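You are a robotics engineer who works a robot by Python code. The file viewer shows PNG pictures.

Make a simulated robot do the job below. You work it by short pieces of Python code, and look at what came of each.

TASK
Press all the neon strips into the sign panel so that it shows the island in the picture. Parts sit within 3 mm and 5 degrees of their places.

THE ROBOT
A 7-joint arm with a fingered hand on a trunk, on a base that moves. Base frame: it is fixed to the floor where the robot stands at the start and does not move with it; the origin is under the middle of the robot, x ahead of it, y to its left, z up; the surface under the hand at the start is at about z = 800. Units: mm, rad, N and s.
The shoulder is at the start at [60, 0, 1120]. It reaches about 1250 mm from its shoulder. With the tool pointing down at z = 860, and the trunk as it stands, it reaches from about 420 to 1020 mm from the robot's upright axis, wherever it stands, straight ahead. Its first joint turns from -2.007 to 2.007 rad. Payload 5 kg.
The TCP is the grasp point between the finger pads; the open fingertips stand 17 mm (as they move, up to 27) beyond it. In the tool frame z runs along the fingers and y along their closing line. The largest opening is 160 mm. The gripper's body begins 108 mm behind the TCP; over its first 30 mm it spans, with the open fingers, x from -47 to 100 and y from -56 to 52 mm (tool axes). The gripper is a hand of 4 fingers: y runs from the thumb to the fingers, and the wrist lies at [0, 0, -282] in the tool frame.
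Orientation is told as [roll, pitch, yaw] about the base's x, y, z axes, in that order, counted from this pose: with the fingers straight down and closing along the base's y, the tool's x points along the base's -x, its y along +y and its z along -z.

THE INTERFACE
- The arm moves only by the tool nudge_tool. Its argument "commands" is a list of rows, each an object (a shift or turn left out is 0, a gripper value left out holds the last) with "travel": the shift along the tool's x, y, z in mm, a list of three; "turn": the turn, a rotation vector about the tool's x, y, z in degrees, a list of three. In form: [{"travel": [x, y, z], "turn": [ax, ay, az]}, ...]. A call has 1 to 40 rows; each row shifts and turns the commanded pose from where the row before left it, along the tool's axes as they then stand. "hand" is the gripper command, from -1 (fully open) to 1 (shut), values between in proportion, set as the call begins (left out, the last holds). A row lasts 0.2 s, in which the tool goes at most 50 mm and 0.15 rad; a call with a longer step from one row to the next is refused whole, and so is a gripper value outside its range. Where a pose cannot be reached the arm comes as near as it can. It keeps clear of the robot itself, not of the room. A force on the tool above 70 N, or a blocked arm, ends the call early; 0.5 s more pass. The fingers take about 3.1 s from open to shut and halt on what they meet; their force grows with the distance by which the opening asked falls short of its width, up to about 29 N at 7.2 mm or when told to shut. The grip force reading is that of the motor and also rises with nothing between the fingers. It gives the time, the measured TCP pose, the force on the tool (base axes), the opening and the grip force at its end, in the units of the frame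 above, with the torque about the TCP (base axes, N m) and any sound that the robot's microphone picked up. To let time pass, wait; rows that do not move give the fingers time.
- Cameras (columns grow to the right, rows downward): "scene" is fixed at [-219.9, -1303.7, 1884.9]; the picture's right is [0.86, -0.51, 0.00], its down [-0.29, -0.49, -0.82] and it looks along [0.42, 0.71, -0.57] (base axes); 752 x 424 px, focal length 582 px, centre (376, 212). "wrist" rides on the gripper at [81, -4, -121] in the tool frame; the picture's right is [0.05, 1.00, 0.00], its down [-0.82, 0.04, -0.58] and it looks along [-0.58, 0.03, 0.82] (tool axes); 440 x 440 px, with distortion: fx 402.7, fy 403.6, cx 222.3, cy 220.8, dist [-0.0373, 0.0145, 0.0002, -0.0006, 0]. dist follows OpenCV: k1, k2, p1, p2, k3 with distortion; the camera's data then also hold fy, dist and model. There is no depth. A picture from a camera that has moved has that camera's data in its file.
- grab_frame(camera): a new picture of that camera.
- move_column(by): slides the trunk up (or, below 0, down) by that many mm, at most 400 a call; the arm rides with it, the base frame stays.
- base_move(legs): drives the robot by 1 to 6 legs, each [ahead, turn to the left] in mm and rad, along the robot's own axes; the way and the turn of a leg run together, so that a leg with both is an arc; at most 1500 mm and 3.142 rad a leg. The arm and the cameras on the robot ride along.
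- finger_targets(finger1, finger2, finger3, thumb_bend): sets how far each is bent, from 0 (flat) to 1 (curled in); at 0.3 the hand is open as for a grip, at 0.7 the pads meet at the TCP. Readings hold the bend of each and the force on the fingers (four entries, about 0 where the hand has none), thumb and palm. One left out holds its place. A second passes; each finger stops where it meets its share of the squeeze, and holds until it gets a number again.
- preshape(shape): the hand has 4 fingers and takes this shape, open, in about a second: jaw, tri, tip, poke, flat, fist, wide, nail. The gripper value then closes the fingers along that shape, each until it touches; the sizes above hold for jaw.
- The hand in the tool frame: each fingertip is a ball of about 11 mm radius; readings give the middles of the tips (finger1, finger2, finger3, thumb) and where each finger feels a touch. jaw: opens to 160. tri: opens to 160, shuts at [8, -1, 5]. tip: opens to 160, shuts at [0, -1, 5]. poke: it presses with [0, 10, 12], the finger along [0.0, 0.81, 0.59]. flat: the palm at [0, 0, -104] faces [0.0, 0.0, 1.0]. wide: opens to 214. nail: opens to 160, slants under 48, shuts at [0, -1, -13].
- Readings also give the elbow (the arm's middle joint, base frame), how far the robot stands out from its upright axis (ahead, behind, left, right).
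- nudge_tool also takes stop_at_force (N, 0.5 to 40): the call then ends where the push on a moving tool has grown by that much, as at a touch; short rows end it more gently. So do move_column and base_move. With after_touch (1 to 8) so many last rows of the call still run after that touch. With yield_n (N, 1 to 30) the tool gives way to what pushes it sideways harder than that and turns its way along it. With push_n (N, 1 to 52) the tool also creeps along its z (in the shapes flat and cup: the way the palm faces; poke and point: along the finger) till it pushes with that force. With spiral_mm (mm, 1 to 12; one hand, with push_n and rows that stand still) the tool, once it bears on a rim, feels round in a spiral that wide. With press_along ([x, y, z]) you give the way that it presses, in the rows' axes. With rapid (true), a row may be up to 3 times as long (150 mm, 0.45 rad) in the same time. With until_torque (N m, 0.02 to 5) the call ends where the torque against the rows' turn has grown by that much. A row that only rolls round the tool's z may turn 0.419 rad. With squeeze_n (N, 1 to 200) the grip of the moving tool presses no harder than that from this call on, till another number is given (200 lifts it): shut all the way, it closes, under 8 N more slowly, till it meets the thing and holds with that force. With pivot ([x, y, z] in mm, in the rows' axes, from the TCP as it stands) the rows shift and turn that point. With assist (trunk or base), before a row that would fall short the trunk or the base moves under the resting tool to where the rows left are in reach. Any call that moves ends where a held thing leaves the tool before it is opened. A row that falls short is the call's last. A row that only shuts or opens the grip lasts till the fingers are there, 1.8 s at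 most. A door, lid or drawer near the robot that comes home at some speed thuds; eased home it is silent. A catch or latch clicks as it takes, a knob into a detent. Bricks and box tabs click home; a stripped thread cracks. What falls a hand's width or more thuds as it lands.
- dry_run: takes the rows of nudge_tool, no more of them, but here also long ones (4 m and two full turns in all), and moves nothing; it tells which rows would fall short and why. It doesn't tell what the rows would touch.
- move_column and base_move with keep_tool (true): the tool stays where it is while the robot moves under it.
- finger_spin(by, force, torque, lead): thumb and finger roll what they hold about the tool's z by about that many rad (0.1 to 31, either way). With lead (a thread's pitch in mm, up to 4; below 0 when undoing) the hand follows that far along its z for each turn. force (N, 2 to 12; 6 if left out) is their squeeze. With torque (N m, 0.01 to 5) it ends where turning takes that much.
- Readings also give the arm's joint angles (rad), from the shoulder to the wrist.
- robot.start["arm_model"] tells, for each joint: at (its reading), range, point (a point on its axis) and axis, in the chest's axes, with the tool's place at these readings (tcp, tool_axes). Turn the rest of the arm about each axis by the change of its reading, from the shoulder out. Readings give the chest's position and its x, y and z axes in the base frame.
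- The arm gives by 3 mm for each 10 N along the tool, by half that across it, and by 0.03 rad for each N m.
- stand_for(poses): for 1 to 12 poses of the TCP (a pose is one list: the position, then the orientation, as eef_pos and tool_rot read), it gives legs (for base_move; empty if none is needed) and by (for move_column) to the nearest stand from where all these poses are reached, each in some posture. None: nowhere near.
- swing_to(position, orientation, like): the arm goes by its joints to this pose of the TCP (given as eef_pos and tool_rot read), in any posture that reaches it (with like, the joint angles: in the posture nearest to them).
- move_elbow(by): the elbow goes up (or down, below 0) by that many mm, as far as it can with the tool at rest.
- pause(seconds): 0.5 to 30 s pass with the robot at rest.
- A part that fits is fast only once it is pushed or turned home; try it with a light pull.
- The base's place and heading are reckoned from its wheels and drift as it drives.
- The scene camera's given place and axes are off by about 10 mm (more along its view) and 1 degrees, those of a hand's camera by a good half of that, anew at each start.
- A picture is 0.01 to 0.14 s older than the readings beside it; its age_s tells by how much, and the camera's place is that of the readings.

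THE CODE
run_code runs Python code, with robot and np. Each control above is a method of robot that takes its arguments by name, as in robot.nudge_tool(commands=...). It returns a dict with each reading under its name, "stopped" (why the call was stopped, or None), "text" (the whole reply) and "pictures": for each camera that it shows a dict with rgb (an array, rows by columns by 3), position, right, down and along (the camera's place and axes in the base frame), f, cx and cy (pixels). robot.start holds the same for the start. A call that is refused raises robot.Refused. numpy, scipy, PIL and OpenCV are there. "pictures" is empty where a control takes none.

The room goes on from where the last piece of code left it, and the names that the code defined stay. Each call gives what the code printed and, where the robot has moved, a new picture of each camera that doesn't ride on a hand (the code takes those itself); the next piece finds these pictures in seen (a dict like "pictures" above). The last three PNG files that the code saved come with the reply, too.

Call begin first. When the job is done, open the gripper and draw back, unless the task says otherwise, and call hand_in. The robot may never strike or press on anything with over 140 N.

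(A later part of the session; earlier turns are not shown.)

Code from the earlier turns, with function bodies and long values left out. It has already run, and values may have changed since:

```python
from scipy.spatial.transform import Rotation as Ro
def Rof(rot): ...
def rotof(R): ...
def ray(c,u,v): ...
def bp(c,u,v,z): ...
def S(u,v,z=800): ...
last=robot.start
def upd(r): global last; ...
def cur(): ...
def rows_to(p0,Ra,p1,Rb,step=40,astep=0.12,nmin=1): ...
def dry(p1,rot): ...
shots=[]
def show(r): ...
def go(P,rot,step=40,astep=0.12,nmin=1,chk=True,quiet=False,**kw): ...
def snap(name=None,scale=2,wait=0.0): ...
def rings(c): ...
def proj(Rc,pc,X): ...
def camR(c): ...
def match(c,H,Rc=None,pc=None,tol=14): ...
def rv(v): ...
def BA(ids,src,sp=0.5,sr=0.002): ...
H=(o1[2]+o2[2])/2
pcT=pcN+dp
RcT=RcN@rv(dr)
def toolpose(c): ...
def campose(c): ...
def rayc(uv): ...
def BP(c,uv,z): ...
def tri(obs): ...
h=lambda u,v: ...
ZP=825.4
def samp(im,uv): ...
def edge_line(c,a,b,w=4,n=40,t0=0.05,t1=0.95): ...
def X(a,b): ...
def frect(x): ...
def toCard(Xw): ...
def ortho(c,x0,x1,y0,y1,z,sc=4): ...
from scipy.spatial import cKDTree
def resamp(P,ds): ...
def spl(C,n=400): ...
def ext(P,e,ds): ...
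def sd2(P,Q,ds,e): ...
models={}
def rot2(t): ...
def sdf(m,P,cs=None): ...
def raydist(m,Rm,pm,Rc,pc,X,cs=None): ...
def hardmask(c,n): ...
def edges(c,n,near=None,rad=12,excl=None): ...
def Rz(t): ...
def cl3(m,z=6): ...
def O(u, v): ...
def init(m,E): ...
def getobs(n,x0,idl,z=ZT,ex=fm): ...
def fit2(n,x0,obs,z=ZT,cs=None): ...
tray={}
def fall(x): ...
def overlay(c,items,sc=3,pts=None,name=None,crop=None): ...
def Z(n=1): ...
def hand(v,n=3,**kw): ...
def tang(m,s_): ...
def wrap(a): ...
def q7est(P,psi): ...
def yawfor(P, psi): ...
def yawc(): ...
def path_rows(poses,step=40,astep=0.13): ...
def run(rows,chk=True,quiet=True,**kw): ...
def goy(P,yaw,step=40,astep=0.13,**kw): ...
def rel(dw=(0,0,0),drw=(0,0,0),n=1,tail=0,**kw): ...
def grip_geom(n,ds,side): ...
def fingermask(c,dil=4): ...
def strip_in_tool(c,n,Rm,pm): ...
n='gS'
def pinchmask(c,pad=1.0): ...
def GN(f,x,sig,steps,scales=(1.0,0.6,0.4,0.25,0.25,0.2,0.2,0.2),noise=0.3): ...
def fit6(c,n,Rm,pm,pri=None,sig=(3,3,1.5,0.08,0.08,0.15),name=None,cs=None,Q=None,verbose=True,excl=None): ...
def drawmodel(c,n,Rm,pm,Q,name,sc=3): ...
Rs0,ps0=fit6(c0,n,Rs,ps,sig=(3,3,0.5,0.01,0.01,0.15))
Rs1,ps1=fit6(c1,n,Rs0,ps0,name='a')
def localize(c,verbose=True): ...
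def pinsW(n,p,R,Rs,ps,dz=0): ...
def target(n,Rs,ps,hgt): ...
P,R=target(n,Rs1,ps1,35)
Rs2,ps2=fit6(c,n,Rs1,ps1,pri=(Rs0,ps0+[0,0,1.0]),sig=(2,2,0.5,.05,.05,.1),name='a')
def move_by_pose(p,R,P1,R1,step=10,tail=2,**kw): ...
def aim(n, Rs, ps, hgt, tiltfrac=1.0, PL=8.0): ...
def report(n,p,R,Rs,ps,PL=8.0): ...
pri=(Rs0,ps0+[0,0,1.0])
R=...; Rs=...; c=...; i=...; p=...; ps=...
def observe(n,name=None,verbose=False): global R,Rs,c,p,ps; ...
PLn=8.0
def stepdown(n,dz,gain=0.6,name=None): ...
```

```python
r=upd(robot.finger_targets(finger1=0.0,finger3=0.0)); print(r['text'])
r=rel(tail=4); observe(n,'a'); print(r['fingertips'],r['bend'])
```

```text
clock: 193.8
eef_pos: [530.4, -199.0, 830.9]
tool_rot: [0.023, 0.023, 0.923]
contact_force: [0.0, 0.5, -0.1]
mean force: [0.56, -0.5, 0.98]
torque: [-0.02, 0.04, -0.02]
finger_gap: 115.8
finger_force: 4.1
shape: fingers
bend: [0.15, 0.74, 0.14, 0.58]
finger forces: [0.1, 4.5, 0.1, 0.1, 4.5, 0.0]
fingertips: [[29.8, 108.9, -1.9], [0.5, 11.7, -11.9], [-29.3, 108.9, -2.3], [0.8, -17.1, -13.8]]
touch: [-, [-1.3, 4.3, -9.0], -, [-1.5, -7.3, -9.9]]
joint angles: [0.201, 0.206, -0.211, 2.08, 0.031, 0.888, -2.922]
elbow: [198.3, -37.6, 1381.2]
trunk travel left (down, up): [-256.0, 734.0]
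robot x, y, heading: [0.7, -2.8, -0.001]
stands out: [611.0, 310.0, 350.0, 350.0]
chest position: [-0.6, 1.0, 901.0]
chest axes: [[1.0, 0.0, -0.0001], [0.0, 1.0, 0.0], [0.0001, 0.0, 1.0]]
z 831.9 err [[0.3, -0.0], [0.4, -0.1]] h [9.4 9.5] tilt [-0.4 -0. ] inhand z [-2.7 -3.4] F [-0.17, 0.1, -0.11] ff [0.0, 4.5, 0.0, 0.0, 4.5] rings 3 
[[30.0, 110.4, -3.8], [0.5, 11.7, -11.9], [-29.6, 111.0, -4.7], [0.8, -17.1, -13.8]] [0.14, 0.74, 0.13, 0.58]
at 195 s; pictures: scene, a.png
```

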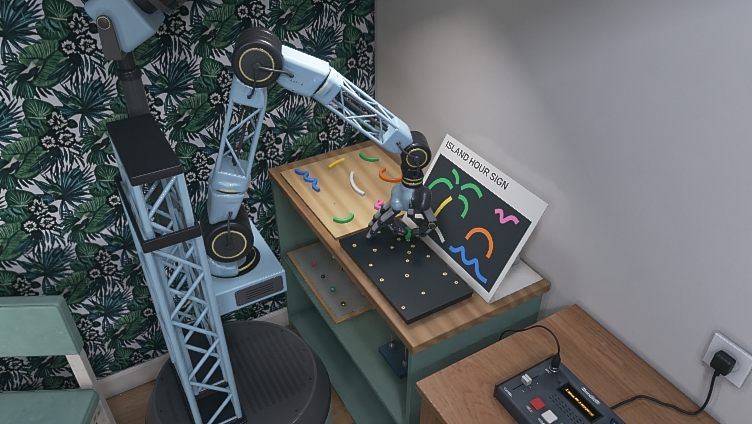

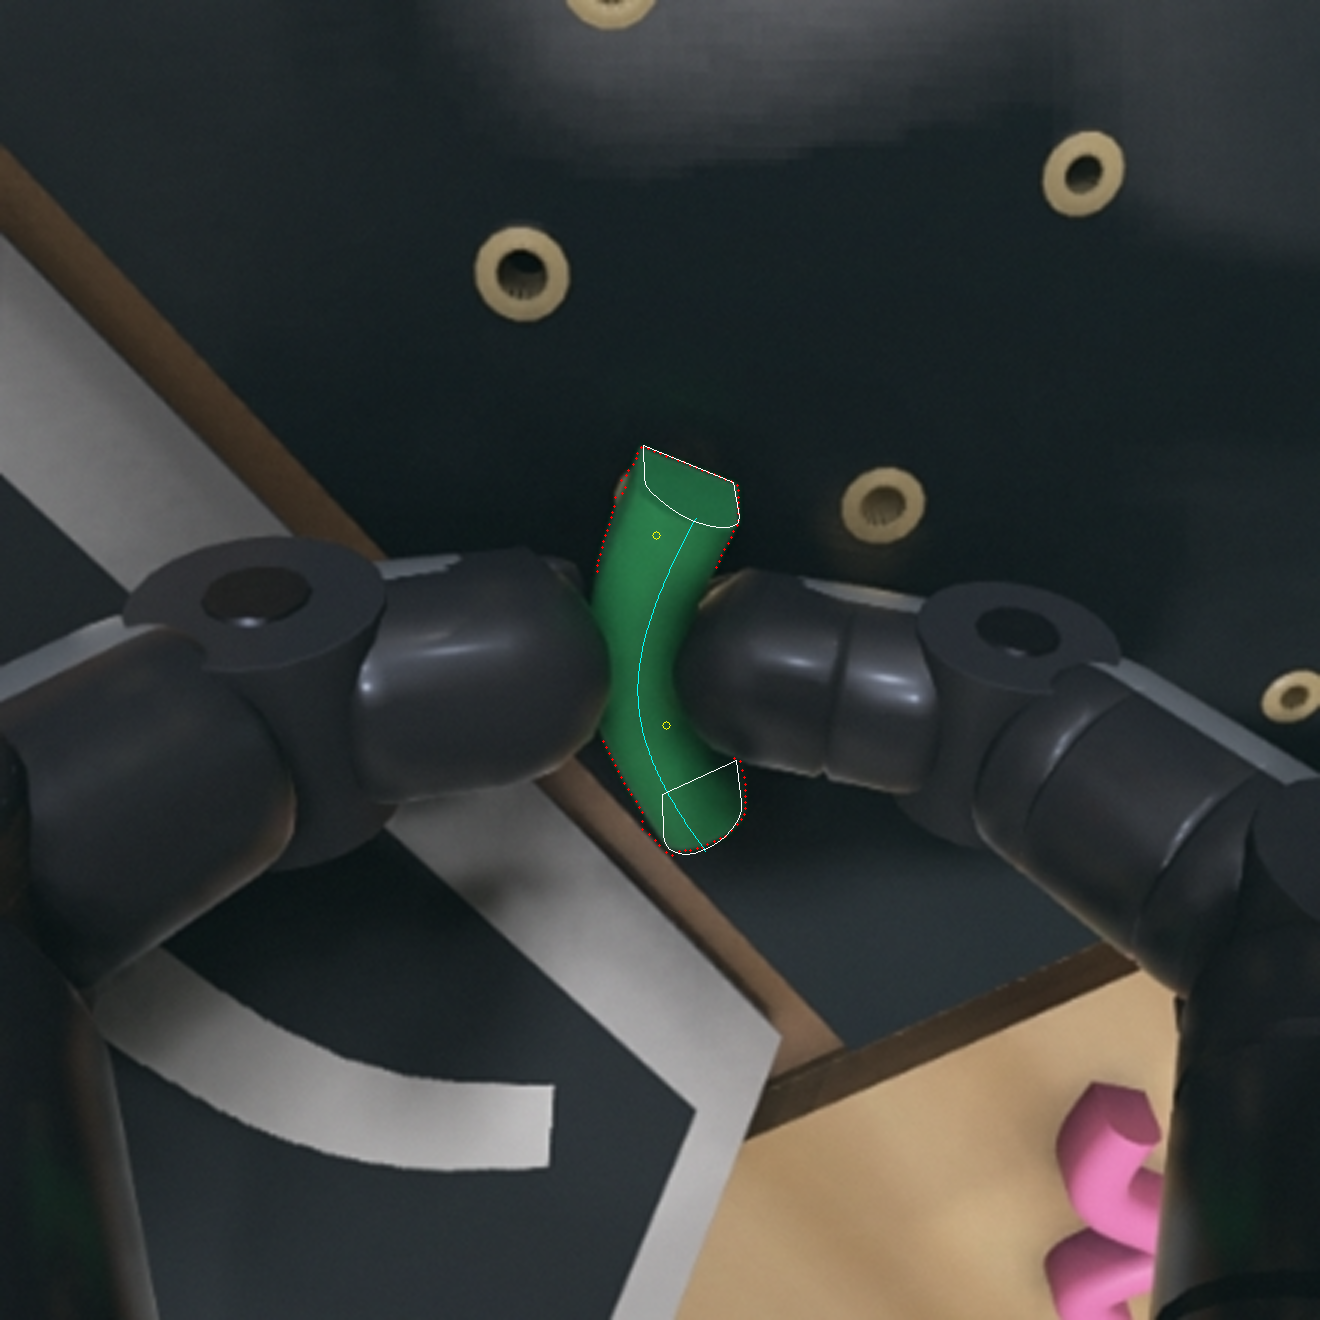

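```python
for k in range(8):
    e,b=stepdown(n,1.2,gain=0.5,name='a')
    ff=last['finger forces']
    if last['mean force'][2]-ff[0]-ff[2]>2.0 or last['mean force'][2]>5: break
print(last['text'])
```

```text
z 830.9 err [[-0.6, 0.3], [-0.5, 0.3]] h [8.5 8.5] tilt [-0.   0.1] inhand z [-2.7 -3.3] F [-0.12, -0.38, 0.02] ff [0.0, 4.6, 0.1, 0.1, 4.6] rings 3 
z 830.0 err [[-0.6, 0.2], [-0.5, 0.0]] h [7.3 8.4] tilt [-1.2 -2.2] inhand z [-2.5 -4.2] F [0.26, -0.04, 0.53] ff [0.1, 4.6, 0.1, 0.1, 4.9] rings 3 
z 828.8 err [[0.6, -0.5], [0.7, -0.6]] h [5.9 6.8] tilt [-1.7 -1.2] inhand z [-2.2 -3.7] F [0.38, -0.02, 0.13] ff [0.0, 4.6, 0.0, 0.0, 4.9] rings 3 
z 827.0 err [[-0.1, -0.6], [0.2, -0.8]] h [4.5 5.6] tilt [-1.8 -1.7] inhand z [-2.7 -4.4] F [0.92, -1.31, 1.21] ff [0.0, 4.6, 0.0, 0.0, 5.7] rings 3 
z 826.6 err [[0.0, -0.5], [0.3, -0.7]] h [4.2 4.8] tilt [-2.4 -0.1] inhand z [-2.8 -4. ] F [1.01, -2.42, 1.93] ff [0.0, 4.2, 0.0, 0.0, 6.9] rings 3 
z 824.8 err [[0.2, -0.5], [0.5, -0.7]] h [2.3 2.8] tilt [-3.4  1.2] inhand z [-2.8 -3.7] F [1.11, -3.31, 1.7] ff [0.0, 3.8, 0.1, 0.0, 7.4] rings 3 
z 823.5 err [[0.5, -0.8], [0.8, -1.0]] h [1.  1.5] tilt [-3.5  1.1] inhand z [-2.7 -3.8] F [2.46, -2.77, 2.2] ff [0.1, 3.7, 0.0, 0.0, 8.0] rings 2 
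clock: 204.0
eef_pos: [531.0, -199.9, 823.1]
tool_rot: [0.024, 0.024, 0.953]
contact_force: [2.9, -2.5, 2.0]
mean force: [2.46, -2.77, 2.2]
torque: [-0.01, 0.0, -0.05]
finger_gap: 125.1
finger_force: 5.9
shape: fingers
bend: [0.07, 0.74, 0.06, 0.58]
finger forces: [0.1, 3.7, 0.0, 0.0, 8.0, 0.1]
fingertips: [[29.9, 119.2, -9.8], [-0.8, 11.5, -11.3], [-29.9, 119.9, -11.0], [0.8, -17.1, -13.8]]
touch: [-, [1.2, 2.4, -10.4], -, [-1.3, -8.7, -10.9]]
joint angles: [0.209, 0.213, -0.206, 2.093, 0.035, 0.867, -2.957]
elbow: [200.8, -39.5, 1381.8]
joints allow a turn about the tool's z of: [4.538, 0.0]
trunk travel left (down, up): [-256.0, 734.0]
robot x, y, heading: [0.7, -2.8, -0.001]
stands out: [611.0, 310.0, 350.0, 350.0]
chest position: [-0.5, 0.9, 901.0]
chest axes: [[1.0, 0.0, -0.0001], [0.0, 1.0, 0.0001], [0.0001, -0.0001, 1.0]]
heard: snap
at 204 s; pictures: scene, a.png
```

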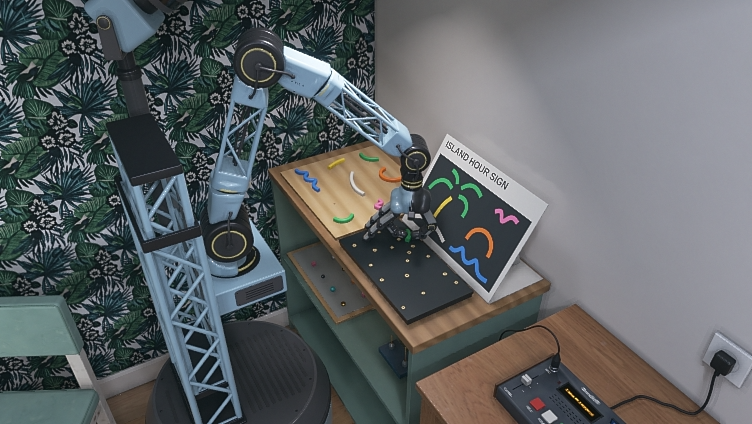

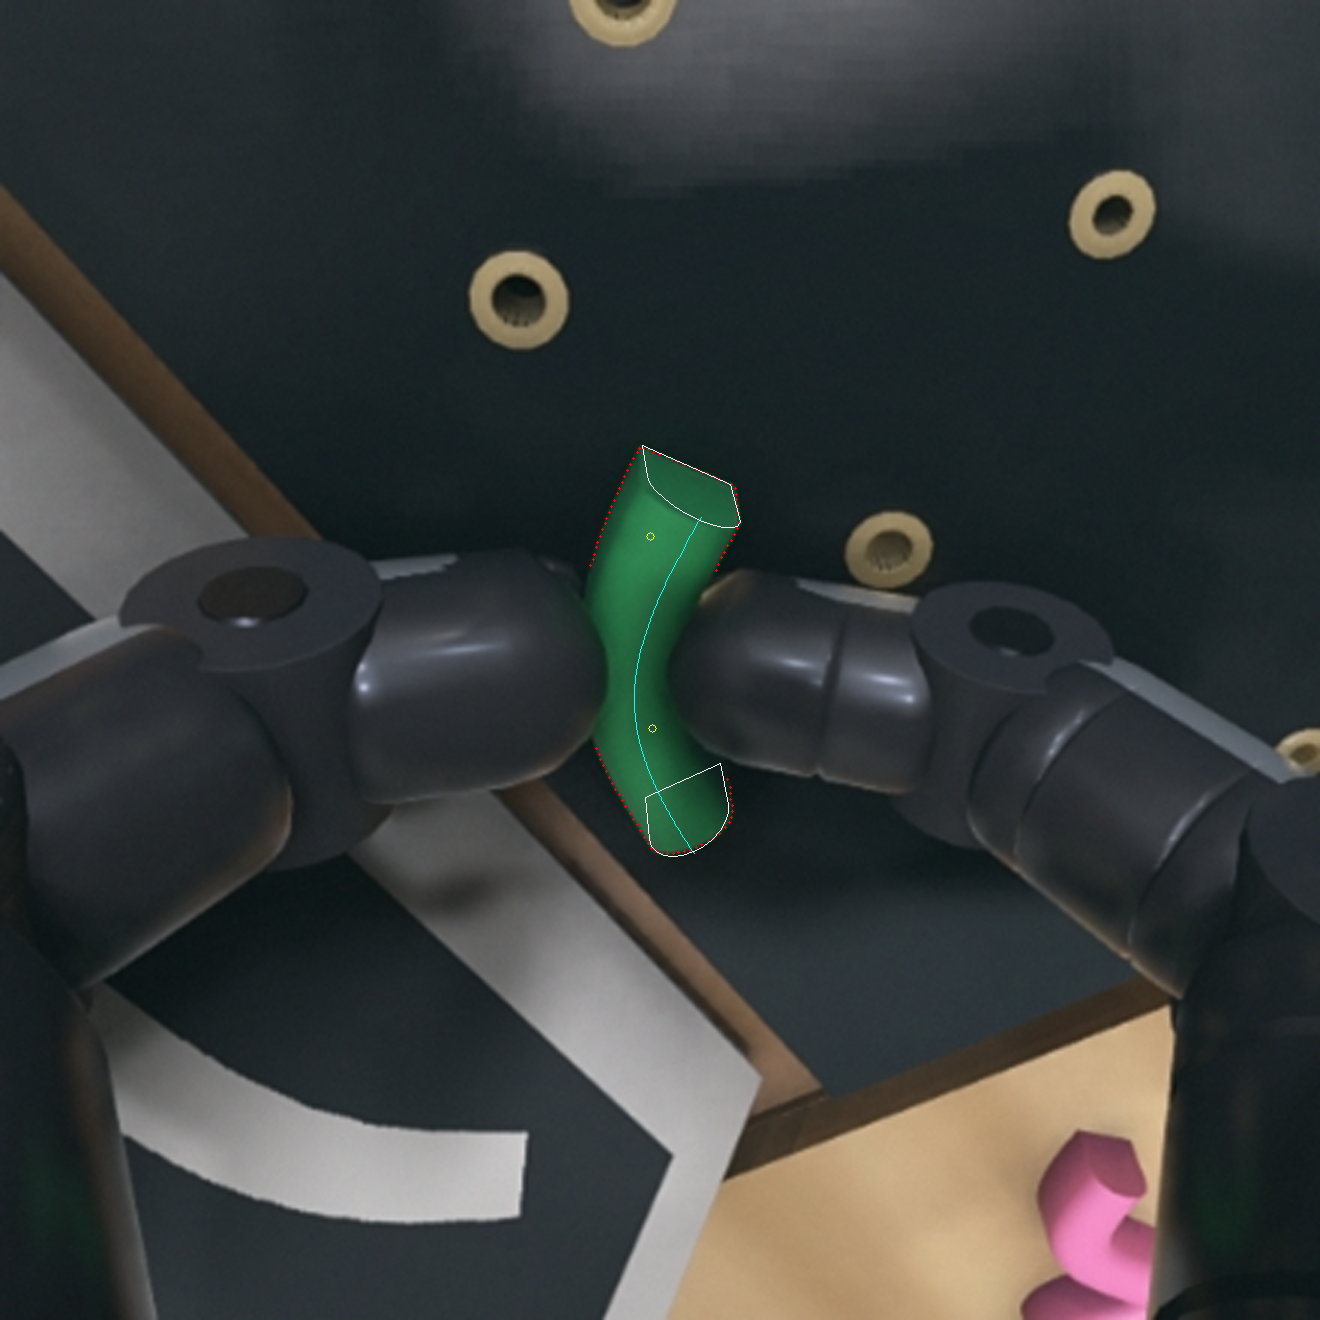

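```python
sounds=[]
def upd(r):
    global last
    if 'eef_pos' in r: last=r
    for l in r.get('text','').split('\n'):
        if l.startswith('heard'): sounds.append((r.get('clock'),l)); print('   >>',l)
    return r
r=rel((0.5,-0.6,-1.2),n=2,tail=4); observe(n)
r=rel((0.2,-0.2,-1.0),n=2,tail=4); observe(n)
r=hand(0.72,n=4); print(r['text'])
r=rel((0,0,25),n=3,tail=2); show(r)
i=snap('a'); c=shots[i]; p,R=localize(c)
def seated(n,c,name=None,sig=(2,2,3,0.05,0.05,0.1)):
    p,R=c['tp'] if 'tp' in c else toolpose(c); m=models[n]
    Rs_,ps_=R.T,R.T@(np.r_[m['o'],ZP]-p)
    Rs_,ps_=fit6(c,n,Rs_,ps_,sig=sig,name=name,verbose=False)
    b=pinsW(n,p,R,Rs_,ps_)-H[list(m['holes'])]; print(n,'base - socket',b.round(1).tolist(),'tilt',np.degrees((R@Rs_[:,2])[:2]).round(1))
seated(n,c,'a')
```

```text
z 823.2 err [[0.5, -0.6], [0.8, -0.8]] h [0.8 1.2] tilt [-3.1  0.9] inhand z [-2.7 -3.8] F [0.46, -1.2, 3.55] ff [0.0, 5.3, 0.0, 0.1, 7.7] rings 2 
z 822.7 err [[0.5, -0.5], [0.8, -0.8]] h [0.6 1.1] tilt [-3.2  0.8] inhand z [-3.  -4.1] F [0.37, -1.07, 5.99] ff [0.0, 5.0, 0.1, 0.0, 8.7] rings 2 
clock: 208.9
eef_pos: [530.1, -198.7, 821.1]
tool_rot: [0.034, 0.024, 0.956]
contact_force: [-2.0, 0.7, 6.2]
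mean force: [-0.45, -0.19, 5.31]
torque: [0.33, 0.4, 0.05]
finger_gap: 22.8
finger_force: 0.1
shape: nail
bend: [0.1, 0.71, 0.09, 0.56]
finger forces: [1.8, 0.0, 3.1, 0.0, 1.2, 0.0]
fingertips: [[30.1, 115.3, -6.1], [-0.4, 20.3, -14.2], [-30.4, 115.7, -7.1], [0.7, -20.8, -14.4]]
touch: [[29.7, 113.3, 3.0], -, [-31.0, 116.1, 0.8], [-0.1, -21.9, -3.0]]
joint angles: [0.211, 0.222, -0.204, 2.086, 0.038, 0.88, -2.962]
elbow: [205.9, -38.8, 1378.3]
joints allow a turn about the tool's z of: [4.538, 0.0]
trunk travel left (down, up): [-256.0, 734.0]
robot x, y, heading: [0.7, -2.8, -0.001]
stands out: [613.0, 310.0, 350.0, 350.0]
chest position: [-0.8, 1.1, 901.1]
chest axes: [[1.0, 0.0, 0.0002], [0.0, 1.0, -0.0001], [-0.0002, 0.0001, 1.0]]
t 210.1 pos [529.5, -199.0, 845.2] rot [0.023, 0.022, 0.953] F [-0.1, 1.3, 0.7] T [0.0, -0.01, -0.02] gap 22.8 ff 0.1 stop None
loc [7, 12, 11] rms 0.03 d [-0.24 -1.07  0.56] [-0.1  0.   0.9] p [ 530.04 -200.38  845.6 ]
gS base - socket [[-1.2, -2.0, 5.0], [-1.2, -2.0, 3.6]] tilt [1.7 2.4]
at 210 s; pictures: scene, a.png
```

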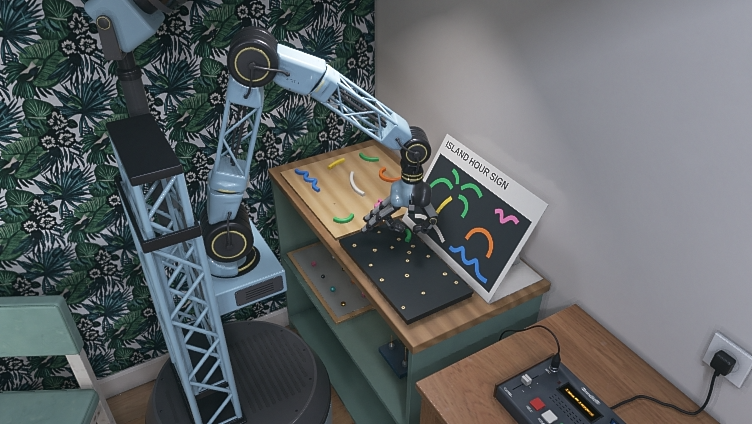

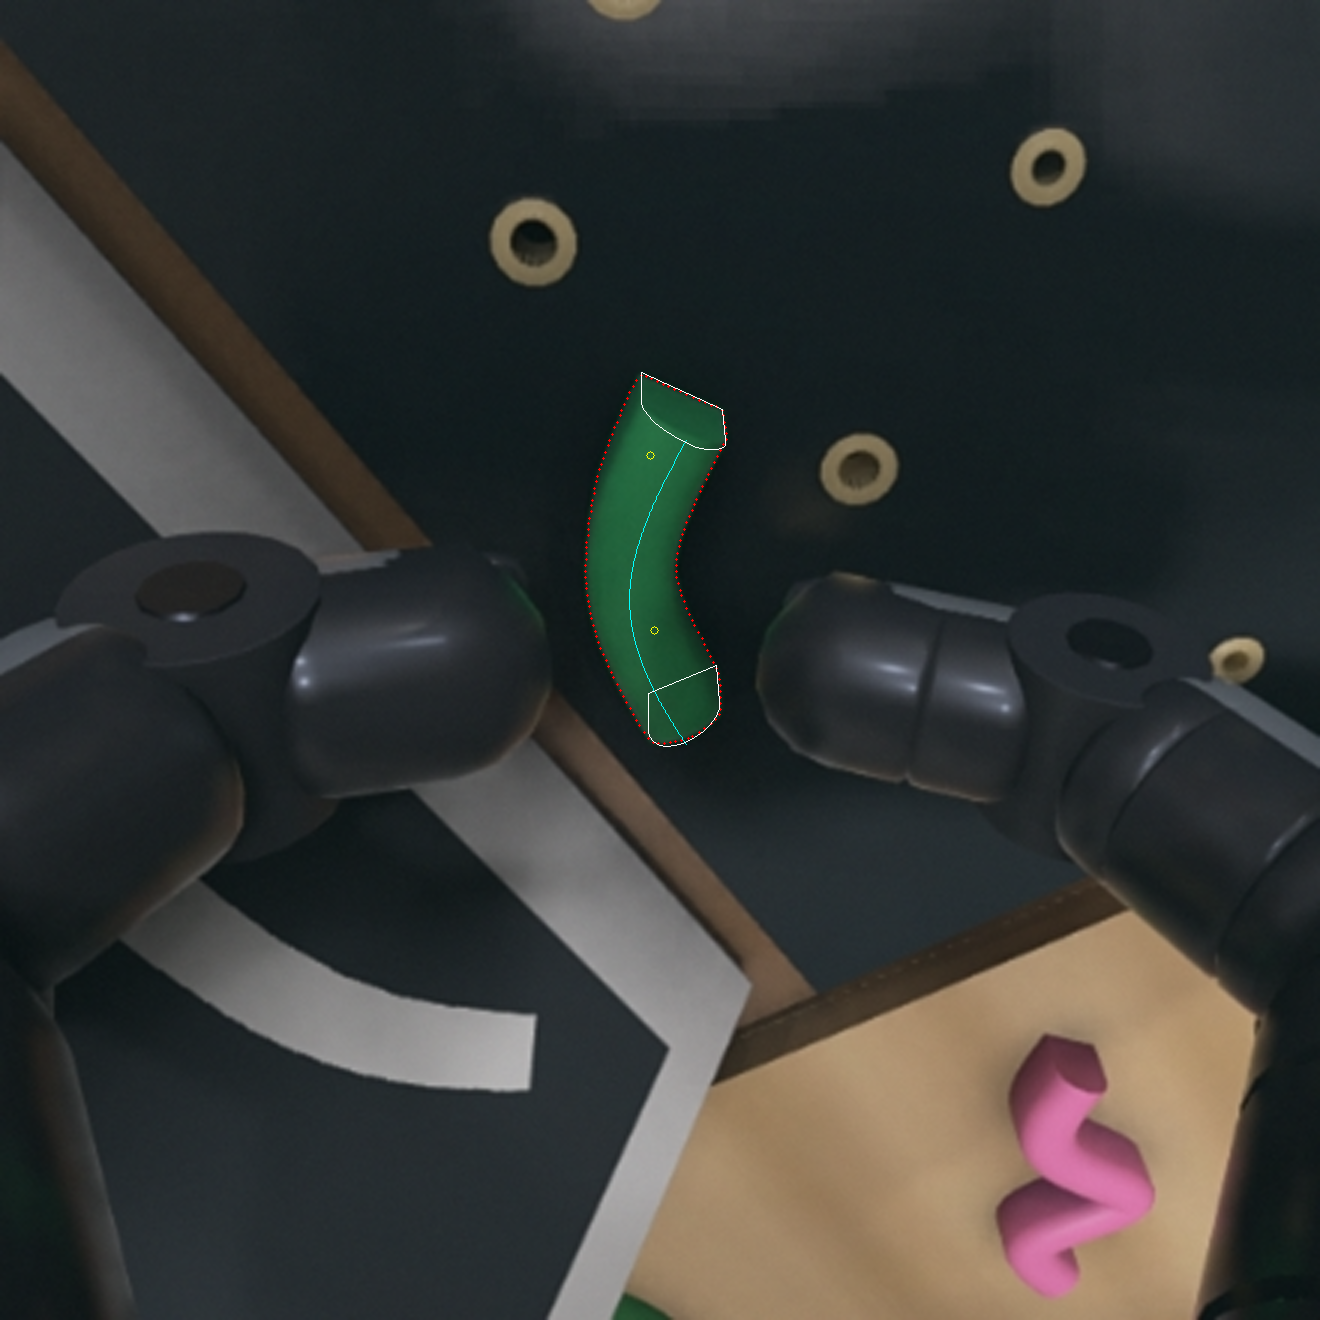

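```python
def fit6(c,n,Rm,pm,pri=None,sig=(3,3,1.5,0.08,0.08,0.15),name=None,cs=None,Q=None,verbose=True,excl=None):
    global fitinfo
    m=models[n]; Rp,pp=pri if pri else (Rm,pm)
    if Q is None: Q=edges(c,n,proj(RcT,pcT,cl3(m,8)@Rm.T+pm),excl=pinchmask(c) if excl is None else excl)
    X=rayc(Q); piv=np.array([0,0,-8.])
    def pose(x): R=rv(x[3:6]); return R@Rp,R@(pp-piv)+piv+x[:3]
    dR=Rm@Rp.T; x=np.r_[pm-piv-dR@(pp-piv),Ro.from_matrix(dR).as_rotvec(),0]
    x,res,sd=GN(lambda x:raydist(m,*pose(x),RcT,pcT,X,cs)-x[6],x,list(sig)+[0.2],[.15,.15,.15,.006,.006,.006,.05],scales=(2,1.5,1.0,0.6,0.4,0.3,0.25,0.2,0.2,0.2))
    R,p=pose(x); up=R[:,2]; fitinfo=dict(N=len(X),med=np.median(np.abs(res)),b=x[6],x=x)
    if verbose: print(n,'N',len(X),'med',np.median(np.abs(res)).round(2),'bias',x[6].round(2),'d',x[:3].round(2),np.degrees(x[3:6]).round(1),'sd',sd[:3].round(2),np.degrees(sd[3:6]).round(1),'up',up.round(3),'pins',(np.c_[m['pins'],[0,0]]@R.T+p).round(1).tolist())
    if name:
        cc=dict(c); cc['Rc']=RcT; cc['pc']=pcT; drawmodel(cc,n,R,p,Q,name)
    return R,p
seated(n,c); seated(n,c,sig=(0.05,0.05,3,0.05,0.05,0.01))
r=rel((0,0,8)); r=hand(0.98,n=5); print(r['finger_gap'],r['fingertips'])
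def press(XY,yaw,F=12,z0=846):
    goy(np.r_[XY,z0+4],yaw,step=15); r=rel(tail=1)
    p_,_=cur(); r=rel((XY[0]-p_[0],XY[1]-p_[1],-4),tail=1)
    r=rel((0,0,-16),n=16,stop_at_force=F); r=upd(robot.pause(seconds=0.5))
    print('press',r['eef_pos'],r['mean force'],r['finger forces'],r['text'].split('touch:')[-1].split('\n')[0] if 'touch:' in r['text'] else '', 'gap',r['finger_gap'])
    rel((0,0,z0+4-r['eef_pos'][2]),n=2)
for k in models[n]['holes']: press(H[k,:2],0.88)
i=snap('a')
```

```text
gS base - socket [[0.0, -0.1, 0.6], [0.1, -0.1, 0.3]] tilt [0.2 0.5]
gS base - socket [[0.0, -0.1, 0.5], [0.1, -0.1, 0.5]] tilt [-0.1  0.2]
0.0 [[30.0, 104.0, 0.1], [0.2, 6.2, -13.1], [-29.3, 105.5, -0.5], [0.0, -12.6, -14.1]]
press [526.1, -208.8, 834.0] [-0.74, 0.51, 10.07] [2.2, 13.4, 0.1, 0.0, 0.1, 0.1]  [[30.3, 98.9, 10.9], [-0.1, 2.4, -7.6], -, -] gap 0.0
press [539.3, -186.4, 834.8] [-0.8, 0.03, 10.24] [2.4, 0.0, 0.1, 0.0, 0.0, 0.0]  [[29.8, 100.2, 10.5], -, -, -] gap 0.0
at 226 s; pictures: scene, a.png
```

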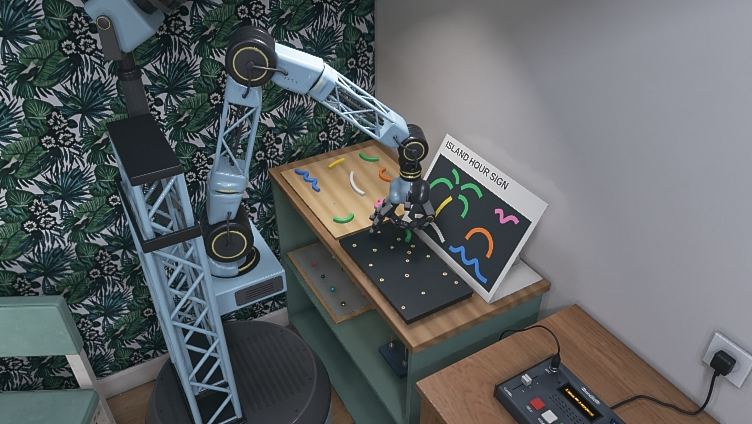

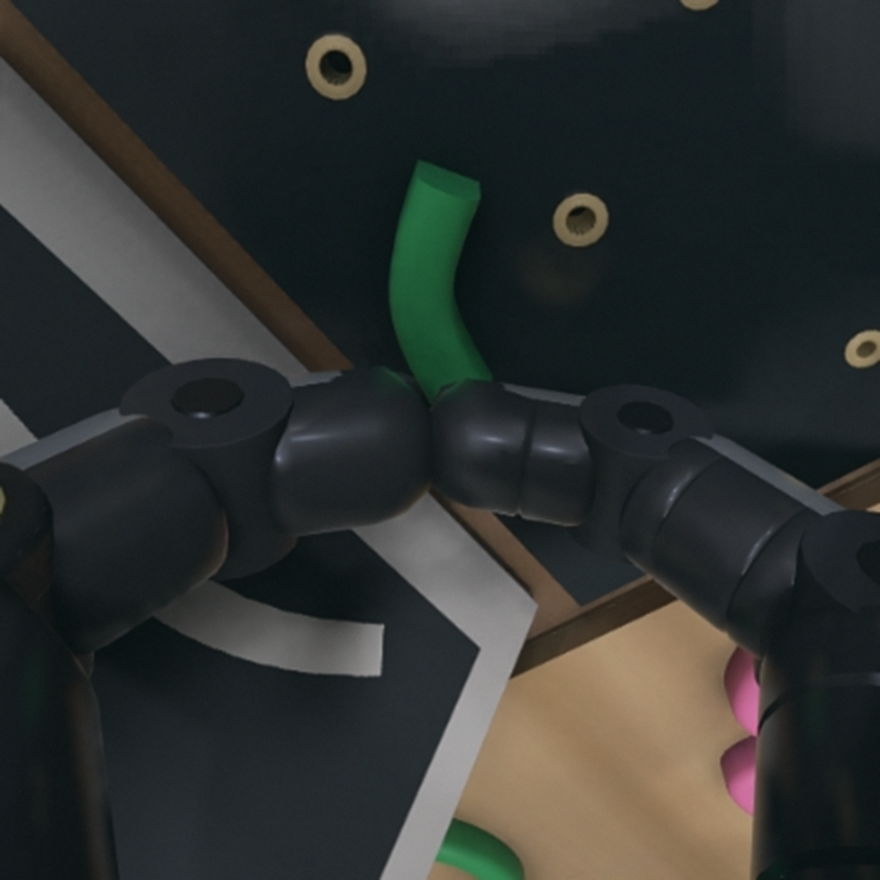

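```python
c=shots[-1]; p,R=localize(c); print('card corner px pred',proj(*campose(c),np.array([[575.3,-95.4,807.8],[586.2,-109.7,827.6]]))*2+0.5)
placed=['gS']
r=rel((-40,0,70),n=3); r=hand(0.7,n=3)
goy([500,100,930],0.7); goy([540,300,930],0.35); i1=snap('a',wait=0.5)
goy([640,180,930],1.0); i2=snap('b',wait=0.5); print(i1,i2)
goy([560,150,930],0.5);
```

```text
loc [12, 11] rms 0.03 d [-0.09 -0.75  0.49] [-0.1  0.1 -0.3] p [ 539.9  -187.42  846.69]
card corner px pred [[538.08129288 608.59282849]
 [480.3519904  651.12171893]]
65 66
at 236 s; pictures: scene, a.png, b.png
```

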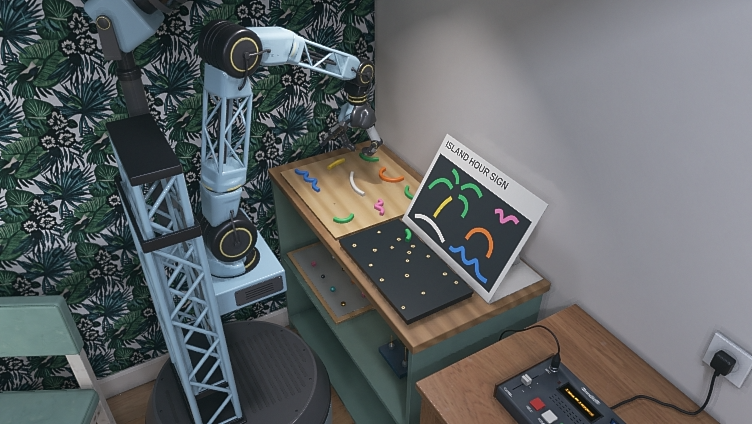

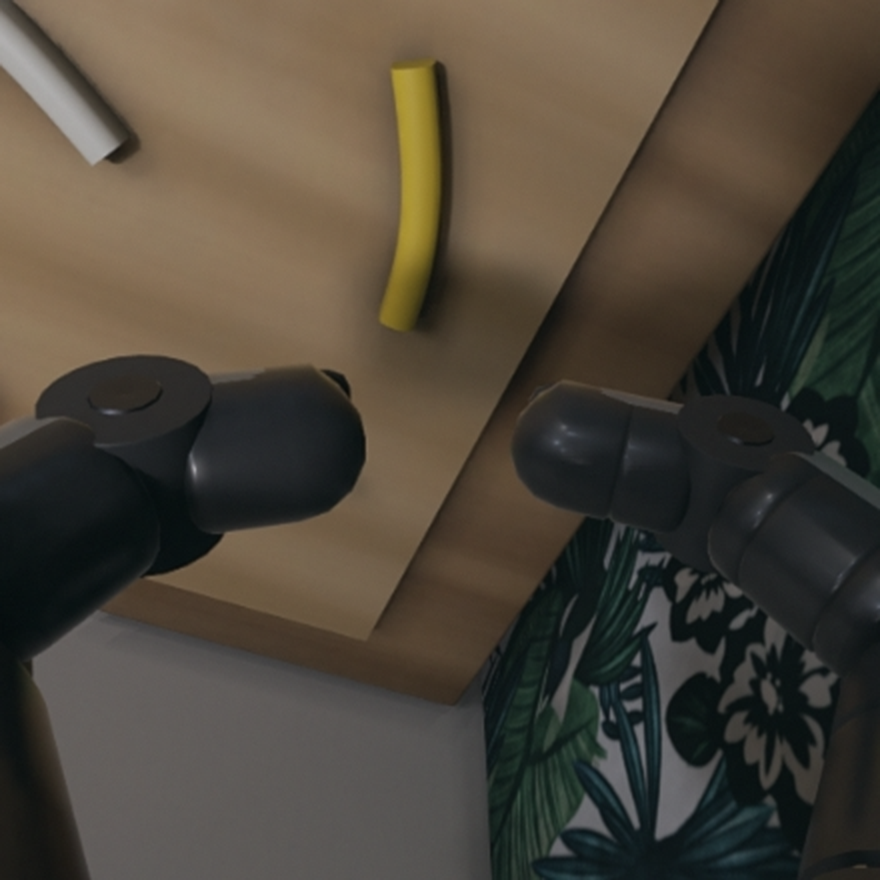

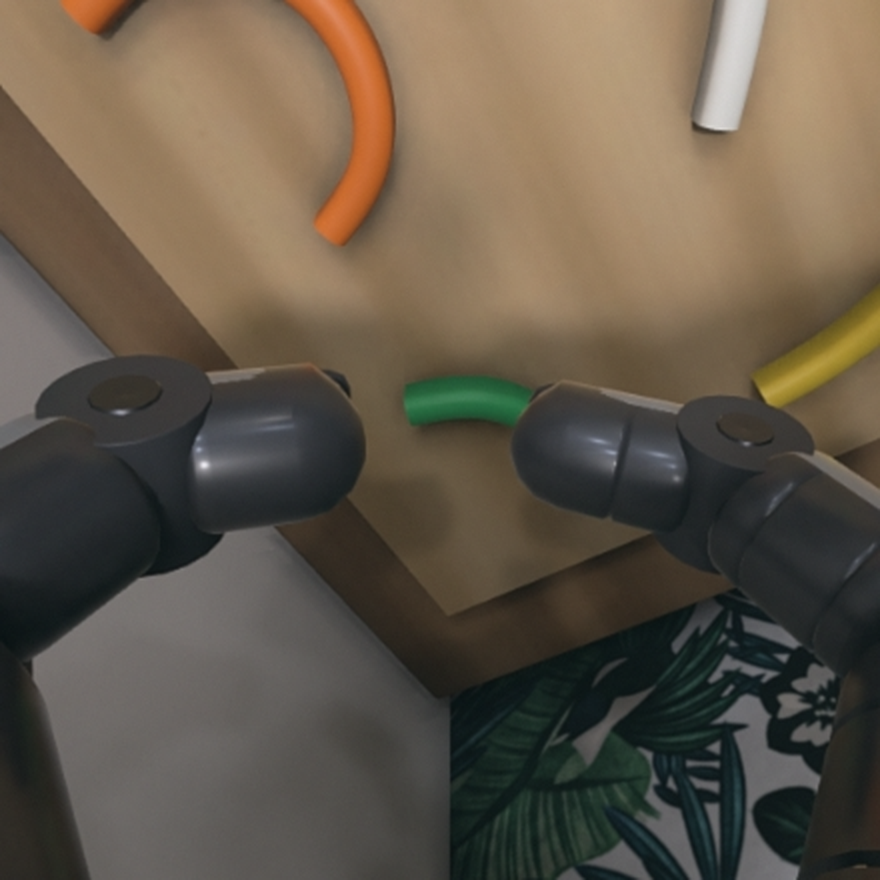

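```python
A=[];b=[]
for i,uvs in ((i1,[h(483,690),h(492,870)]),(i2,[h(450,700),h(450,870)])):
    Rc,pc=campose(shots[i])
    for d in rayc(uvs)@Rc.T:
        nn=np.array([-d[1],d[0]]);nn/=np.linalg.norm(nn);A.append(nn);b.append(nn@pc[:2])
WC=np.linalg.lstsq(np.array(A),np.array(b),rcond=None)[0]; print('wall corner',WC,np.array(A)@WC-b)
print('table corner',tri([(i1,h(456,705)),(i2,h(440,699))]),'tray',tri([(i1,h(369,639)),(i2,h(448,615))]))
def trayC(n): x=tray[n][1]; return models[n]['C'][::4]@rot2(x[2]).T+x[:2]
def panC(n): return models[n]['C'][::4]+models[n]['o']
def cardx(z): return 586.2+(z-827.6)*0.574
spare=np.array([[sx,y] for sx in(-30,30) for y in (100,108,116,124)])
pin_=np.array([[0,y] for y in (-30,-24,-17,15,22,28)])
def toW(P,a,L): return P+(L*[-1,1])@rot2(a).T
def clear(Pts,C): return cKDTree(C).query(Pts)[0].min()-5.5-11
def plan(n,ds,side):
    g,Pt,yt,Pp,yp=grip_geom(n,ds,side); St=toW(Pt,yt,spare); Sp=toW(Pp,yp,spare)
    ct={k:clear(St,trayC(k)) for k in models if k not in placed}; cp={k:clear(Sp,panC(k)) for k in models}
    cf={k:clear(toW(Pp,yp,pin_),panC(k)) for k in models if k!=n}
    s='%s ds%+d s%d pick q7 %.2f place q7 %.2f |'%(n,ds,side,q7est(Pt,yt),q7est(Pp,yp))
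    s+=' tray:'+','.join('%s%.0f'%(k,v) for k,v in ct.items() if v<3)
    if (WC[0]-St[:,0].max()-11)<10: s+=' WALL%.0f'%(WC[0]-St[:,0].max()-11)
    if (WC[1]-St[:,1].max()-11)<10: s+=' LWALL%.0f'%(WC[1]-St[:,1].max()-11)
    if ((St[:,1]<-105+14)&(St[:,0]>337)).any(): s+=' PANEL/CARDBASE(%.0f)'%St[:,1].min()
    s+=' | panel:'+','.join('%s%.0f'%(k,v) for k,v in cp.items() if v<3)+' pinch:'+','.join('%s%.0f'%(k,v) for k,v in cf.items() if v<2)
    on=(Sp[:,1]<-95+13)&(Sp[:,1]>-490-13)
    if on.any() and cardx(838)-Sp[on,0].max()-12.7<5: s+=' CARD%.0f'%(cardx(838)-Sp[on,0].max()-12.7)
    print(s)
for n_,dss in dict(white=[-8,0,8],yellow=[-6,0,6],blue=[-14,-10,-5,0,5],gR=[-8,-4,0,4],pink=[-12,-8,-5,-2,2,6,10,14],orange=[-24,-16,-8,0,8,16,24],gL=[-16,-8,0,8,16,20],gT=[-20,-15,-10,0,10,20]).items():
    for side in (0,1):
        for ds in dss: plan(n_,ds,side)
```

```text
wall corner [778.07195083 423.31957952] [ 0.01608974 -0.01616507  0.08362497 -0.08356078]
table corner (array([773.5, 405.5, 800.6]), [0.1, 0.1]) tray (array([733.3, 345.6, 811. ]), [0.1, 0.1])
white ds-8 s0 pick q7 -2.68 place q7 -0.55 | tray:blue-15 | panel:yellow-7,gL-16,gS-7,gT-3,gR2 pinch:yellow-11
white ds+0 s0 pick q7 -2.62 place q7 -0.52 | tray:blue-15 | panel:yellow-1,gL-15,gT-11,gR-11 pinch:yellow-14
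white ds+8 s0 pick q7 -2.56 place q7 -0.49 | tray:blue-16 | panel:gL-16,gT-0,gR-13 pinch:yellow-5
white ds-8 s1 pick q7 0.46 place q7 2.59 | tray:orange-15 | panel: pinch:yellow-10
white ds+0 s1 pick q7 0.52 place q7 2.62 | tray:orange-16 | panel: pinch:yellow-14
white ds+8 s1 pick q7 0.58 place q7 2.65 | tray:orange-16 | panel: pinch:yellow-5
yellow ds-6 s0 pick q7 -1.40 place q7 -1.84 | tray: LWALL-5 | panel: pinch:
yellow ds+0 s0 pick q7 -1.36 place q7 -1.79 | tray: LWALL-7 | panel: pinch:
yellow ds+6 s0 pick q7 -1.31 place q7 -1.74 | tray: LWALL-10 | panel: pinch:
yellow ds-6 s1 pick q7 1.74 place q7 1.30 | tray:white-14 | panel:blue-9,orange-12 pinch:
yellow ds+0 s1 pick q7 1.79 place q7 1.35 | tray:white-14 | panel:blue-8,orange-13 pinch:
yellow ds+6 s1 pick q7 1.83 place q7 1.40 | tray:white-14 | panel:blue-7,orange-15 pinch:
blue ds-14 s0 pick q7 0.71 place q7 -0.68 | tray:yellow-15 | panel:orange-6 pinch:
blue ds-10 s0 pick q7 0.51 place q7 -0.88 | tray:yellow-10 | panel:orange-7 pinch:
blue ds-5 s0 pick q7 0.27 place q7 -1.12 | tray: | panel:orange-7 pinch:
blue ds+0 s0 pick q7 -0.06 place q7 -1.44 | tray:yellow-15 | panel:orange-1,gR-16 pinch:
blue ds+5 s0 pick q7 -0.31 place q7 -1.67 | tray: | panel: pinch:
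blue ds-14 s1 pick q7 -2.43 place q7 2.46 | tray: | panel: pinch:
blue ds-10 s1 pick q7 -2.63 place q7 2.26 | tray: | panel: pinch:
blue ds-5 s1 pick q7 -2.88 place q7 2.02 | tray: | panel: pinch:
blue ds+0 s1 pick q7 3.08 place q7 1.70 | tray: | panel: pinch:
blue ds+5 s1 pick q7 2.84 place q7 1.47 | tray: | panel: pinch:
gR ds-8 s0 pick q7 1.41 place q7 -0.13 | tray: PANEL/CARDBASE(-152) | panel: pinch: CARD-40
gR ds-4 s0 pick q7 1.56 place q7 0.02 | tray: PANEL/CARDBASE(-151) | panel: pinch: CARD-33
gR ds+0 s0 pick q7 1.68 place q7 0.14 | tray: PANEL/CARDBASE(-153) | panel: pinch: CARD-24
gR ds+4 s0 pick q7 1.80 place q7 0.24 | tray: PANEL/CARDBASE(-152) | panel:pink-10 pinch: CARD-15
gR ds-8 s1 pick q7 -1.74 place q7 3.02 | tray: | panel:white-16,yellow-16 pinch:gT1
gR ds-4 s1 pick q7 -1.58 place q7 -3.12 | tray: | panel:white-14,yellow-8 pinch:
gR ds+0 s1 pick q7 -1.46 place q7 -3.01 | tray: | panel:white-15,yellow-2 pinch:
gR ds+4 s1 pick q7 -1.35 place q7 -2.90 | tray: | panel:white-16,yellow2 pinch:
pink ds-12 s0 pick q7 1.55 place q7 0.24 | tray: PANEL/CARDBASE(-129) | panel: pinch: CARD-36
pink ds-8 s0 pick q7 1.28 place q7 -0.04 | tray: PANEL/CARDBASE(-132) | panel: pinch: CARD-51
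pink ds-5 s0 pick q7 0.67 place q7 -0.65 | tray: PANEL/CARDBASE(-108) | panel: pinch: CARD-61
pink ds-2 s0 pick q7 -0.02 place q7 -1.34 | tray:gL-10 | panel: pinch: CARD-55
pink ds+2 s0 pick q7 -0.36 place q7 -1.67 | tray:gL-14 | panel: pinch: CARD-35
pink ds+6 s0 pick q7 -0.46 place q7 -1.76 | tray:gL-14 | panel:gT-2 pinch: CARD-31
pink ds+10 s0 pick q7 -0.43 place q7 -1.72 | tray:gL-16 | panel: pinch: CARD-38
pink ds+14 s0 pick q7 -0.42 place q7 -1.70 | tray:gL-15 | panel: pinch: CARD-43
pink ds-12 s1 pick q7 -1.59 place q7 -2.91 | tray:white-1 | panel:orange-13,gR-15 pinch:
pink ds-8 s1 pick q7 -1.86 place q7 3.10 | tray:white-11 | panel:blue-6,orange3 pinch:
pink ds-5 s1 pick q7 -2.47 place q7 2.49 | tray: | panel:blue2,orange-9 pinch:
pink ds-2 s1 pick q7 3.12 place q7 1.81 | tray:gR-3 | panel:orange2 pinch:
pink ds+2 s1 pick q7 2.78 place q7 1.47 | tray:gR-14 | panel: pinch:
pink ds+6 s1 pick q7 2.68 place q7 1.38 | tray:gR-9 PANEL/CARDBASE(-95) | panel: pinch:
pink ds+10 s1 pick q7 2.71 place q7 1.42 | tray:gR-9 PANEL/CARDBASE(-95) | panel: pinch:
pink ds+14 s1 pick q7 2.73 place q7 1.44 | tray:gR-7 PANEL/CARDBASE(-96) | panel: pinch:
orange ds-24 s0 pick q7 2.50 place q7 -1.27 | tray: | panel:gT-14 pinch: CARD-0
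orange ds-16 s0 pick q7 2.69 place q7 -1.10 | tray:white-9,pink-11 | panel:gT-8 pinch: CARD-9
orange ds-8 s0 pick q7 2.87 place q7 -0.94 | tray:white-16 | panel: pinch: CARD-12
orange ds+0 s0 pick q7 3.09 place q7 -0.74 | tray:white-13 | panel: pinch: CARD-9
orange ds+8 s0 pick q7 -2.98 place q7 -0.56 | tray:white-16 | panel:pink2 pinch: CARD-12
orange ds+16 s0 pick q7 -2.81 place q7 -0.41 | tray:white-16 | panel:pink-0 pinch: CARD-9
orange ds+24 s0 pick q7 -2.61 place q7 -0.23 | tray:white-15 | panel: pinch: CARD0
orange ds-24 s1 pick q7 -0.64 place q7 1.87 | tray: WALL6 | panel:blue-16 pinch:
orange ds-16 s1 pick q7 -0.45 place q7 2.04 | tray: WALL1 | panel:blue-15 pinch:
orange ds-8 s1 pick q7 -0.27 place q7 2.20 | tray: WALL-1 | panel:blue-14 pinch:
orange ds+0 s1 pick q7 -0.05 place q7 2.40 | tray: WALL-2 | panel:blue-6 pinch:
orange ds+8 s1 pick q7 0.16 place q7 2.59 | tray: WALL2 | panel:blue-6 pinch:
orange ds+16 s1 pick q7 0.33 place q7 2.73 | tray: WALL1 | panel:blue-15 pinch:
orange ds+24 s1 pick q7 0.53 place q7 2.91 | tray: WALL-2 | panel:blue-15 pinch:
gL ds-16 s0 pick q7 0.36 place q7 2.59 | tray: WALL-19 | panel:white-14 pinch:gS-4
gL ds-8 s0 pick q7 0.15 place q7 2.40 | tray: WALL-17 | panel:white-14 pinch:
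gL ds+0 s0 pick q7 -0.02 place q7 2.25 | tray: WALL-14 | panel:white-14,yellow1 pinch:
gL ds+8 s0 pick q7 -0.19 place q7 2.11 | tray: WALL-17 | panel:white-16,yellow-7 pinch:
gL ds+16 s0 pick q7 -0.37 place q7 1.95 | tray: WALL-19 | panel:white-16,yellow-11 pinch:
gL ds+20 s0 pick q7 -0.45 place q7 1.88 | tray: WALL-19 | panel:white-12,yellow-9 pinch:
gL ds-16 s1 pick q7 -2.78 place q7 -0.56 | tray:pink-12 | panel: pinch:gS-3 CARD-52
gL ds-8 s1 pick q7 -2.99 place q7 -0.74 | tray:pink-13 | panel: pinch: CARD-49
gL ds+0 s1 pick q7 3.12 place q7 -0.89 | tray:pink-15 | panel: pinch: CARD-41
gL ds+8 s1 pick q7 2.95 place q7 -1.03 | tray:pink-16 | panel: pinch: CARD-29
gL ds+16 s1 pick q7 2.77 place q7 -1.19 | tray:pink-15 PANEL/CARDBASE(-91) | panel: pinch: CARD-2
gL ds+20 s1 pick q7 2.69 place q7 -1.26 | tray:pink-14 PANEL/CARDBASE(-103) | panel: pinch:
gT ds-20 s0 pick q7 2.51 place q7 -1.16 | tray:orange-15 | panel: pinch:gR-4 CARD-67
gT ds-15 s0 pick q7 2.64 place q7 -1.04 | tray:white3,orange2 | panel: pinch:gR-3 CARD-76
gT ds-10 s0 pick q7 2.77 place q7 -0.92 | tray:white-16 | panel: pinch:gR-3 CARD-82
gT ds+0 s0 pick q7 3.04 place q7 -0.68 | tray:white-0 | panel: pinch:gR-1 CARD-87
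gT ds+10 s0 pick q7 -3.01 place q7 -0.48 | tray:white-8,yellow2 | panel: pinch:gR0 CARD-85
gT ds+20 s0 pick q7 -2.78 place q7 -0.28 | tray:yellow-7 | panel: pinch:gR1 CARD-86
gT ds-20 s1 pick q7 -0.63 place q7 1.98 | tray: WALL8 | panel:orange-14 pinch:gR-3
gT ds-15 s1 pick q7 -0.50 place q7 2.10 | tray: WALL2 | panel:orange-13 pinch:gR-2
gT ds-10 s1 pick q7 -0.37 place q7 2.22 | tray: WALL-3 | panel:orange-16 pinch:gR-1
gT ds+0 s1 pick q7 -0.10 place q7 2.46 | tray: WALL-10 | panel:orange-1 pinch:gR0
gT ds+10 s1 pick q7 0.13 place q7 2.66 | tray: WALL-11 | panel: pinch:
gT ds+20 s1 pick q7 0.36 place q7 2.86 | tray: WALL-8 | panel: pinch:
at 236 s; pictures: none, as the robot has not moved
```

```python
cc=shots[i1]; p_,R_=toolpose(cc); print('tips in wall view',(np.array(cc['tips'])@R_.T+p_).round(0).tolist(),cc['tips'])
def handpts():
    T=np.array(last['fingertips']); P=[]
    for k in (0,1,2):
        P.append(np.r_[T[k],11.5]); P.append(np.r_[(T[k]+[T[k][0],50,-108])/2+[0,6 if T[k][1]>90 else 25,0],13])
    P.append(np.r_[T[3],13]); P.append(np.r_[T[3]+[0,-28,-22],15]); P.append([0,min(-62,T[3][1]-20),-70,17])
    for x_ in(-50,50):
        for y_ in(-57,57): P.append([x_,y_,-108,0])
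    for y_ in(-25,20):
        for z_ in(-105,-150): P.append([102,y_,z_,0])
    P.append([-75,0,-170,15])
    return np.array(P,float)
def clearance(p_,R_):
    hp=handpts(); W=hp[:,:3]@R_.T+p_; r_=hp[:,3]
    wall=(WC[0]-W[:,0]-r_).min(); lw=(WC[1]-W[:,1]-r_).min()
    dn=(cardx(W[:,2])-W[:,0])*0.866; dy=np.maximum(W[:,1]+95,-492-W[:,1]).clip(0); dz=(W[:,2]-1070).clip(0)
    cd=(np.sqrt(dn.clip(0)**2+dy**2+dz**2)-r_).min()
    return dict(wall=wall,lwall=lw,card=cd)
def pathclear(rows):
    p_,R_=cur(); best=clearance(p_,R_)
    for r_ in rows:
        p_=p_+R_@np.array(r_['travel']); R_=R_@rv(np.radians(r_.get('turn',[0,0,0])))
        for k,v in clearance(p_,R_).items(): best[k]=min(best[k],v)
    return {k:round(float(v),1) for k,v in best.items()}
def run(rows,chk=True,quiet=True,minclear=3,**kw):
    pc_=pathclear(rows)
    if min(pc_.values())<minclear: print('CLEAR',pc_); raise RuntimeError('too close')
    for k in range(0,len(rows),40):
        if chk:
            t=robot.dry_run(commands=rows[k:k+40])['text']
            if not t.startswith('every row'): print('DRY:',t); raise RuntimeError('unreachable')
        r=upd(robot.nudge_tool(commands=rows[k:k+40],**kw))
        if r['stopped']: show(r); return r
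    if not quiet: show(r); print('  clear',pc_,'q7',r['joint angles'][6])
    return r
def sp(r): print(r['clock'],r['shape'],r['bend'],np.array(r['fingertips'])[:,1:].tolist(),r['finger_gap'])
goy([560,150,930],-0.8)
r=upd(robot.preshape(shape='nail')); r=hand(0.7,n=12); sp(r)
r=upd(robot.finger_targets(finger1=0.2,finger3=0.2)); sp(r)
for k in range(3): r=upd(robot.pause(seconds=1.5)); sp(r)
r=hand(0.86,n=1); sp(r)
for k in range(3): r=upd(robot.pause(seconds=0.6)); sp(r)
```

```text
tips in wall view [[467.0, 403.0, 944.0], [531.0, 318.0, 940.0], [528.0, 412.0, 935.0], [548.0, 274.0, 943.0]] [[30.1, 124.4, -14.5], [-0.3, 22.5, -11.3], [-30.4, 111.7, -5.9], [-0.2, -24.8, -13.9]]
243.9 nail [0.02, 0.7, 0.01, 0.54] [[124.7, -14.9], [21.8, -12.8], [125.5, -14.5], [-25.6, -15.1]] 24.7
245.2 fingers [0.12, 0.7, 0.13, 0.54] [[112.7, -7.1], [21.8, -12.8], [111.7, -4.8], [-25.6, -15.1]] 126.4
246.7 fingers [0.17, 0.7, 0.2, 0.54] [[106.8, -2.7], [21.8, -12.8], [104.4, 0.5], [-25.6, -15.1]] 120.9
248.2 fingers [0.2, 0.7, 0.2, 0.54] [[103.4, 0.0], [21.8, -12.8], [104.4, 0.5], [-25.6, -15.1]] 117.4
249.7 fingers [0.2, 0.7, 0.2, 0.54] [[103.4, 0.0], [21.8, -12.8], [104.4, 0.5], [-25.6, -15.1]] 117.4
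251.0 nail [0.03, 0.73, 0.01, 0.57] [[123.5, -13.7], [15.1, -11.7], [124.6, -14.7], [-18.6, -14.2]] 11.4
251.6 nail [0.02, 0.72, 0.01, 0.58] [[124.8, -14.7], [16.1, -12.4], [124.6, -14.7], [-18.6, -14.2]] 11.4
252.2 nail [0.02, 0.72, 0.01, 0.58] [[124.8, -14.7], [16.1, -12.4], [124.6, -14.7], [-18.6, -14.2]] 11.4
252.8 nail [0.02, 0.72, 0.01, 0.58] [[124.8, -14.7], [16.1, -12.4], [124.6, -14.7], [-18.6, -14.2]] 11.4
at 253 s; pictures: scene
```

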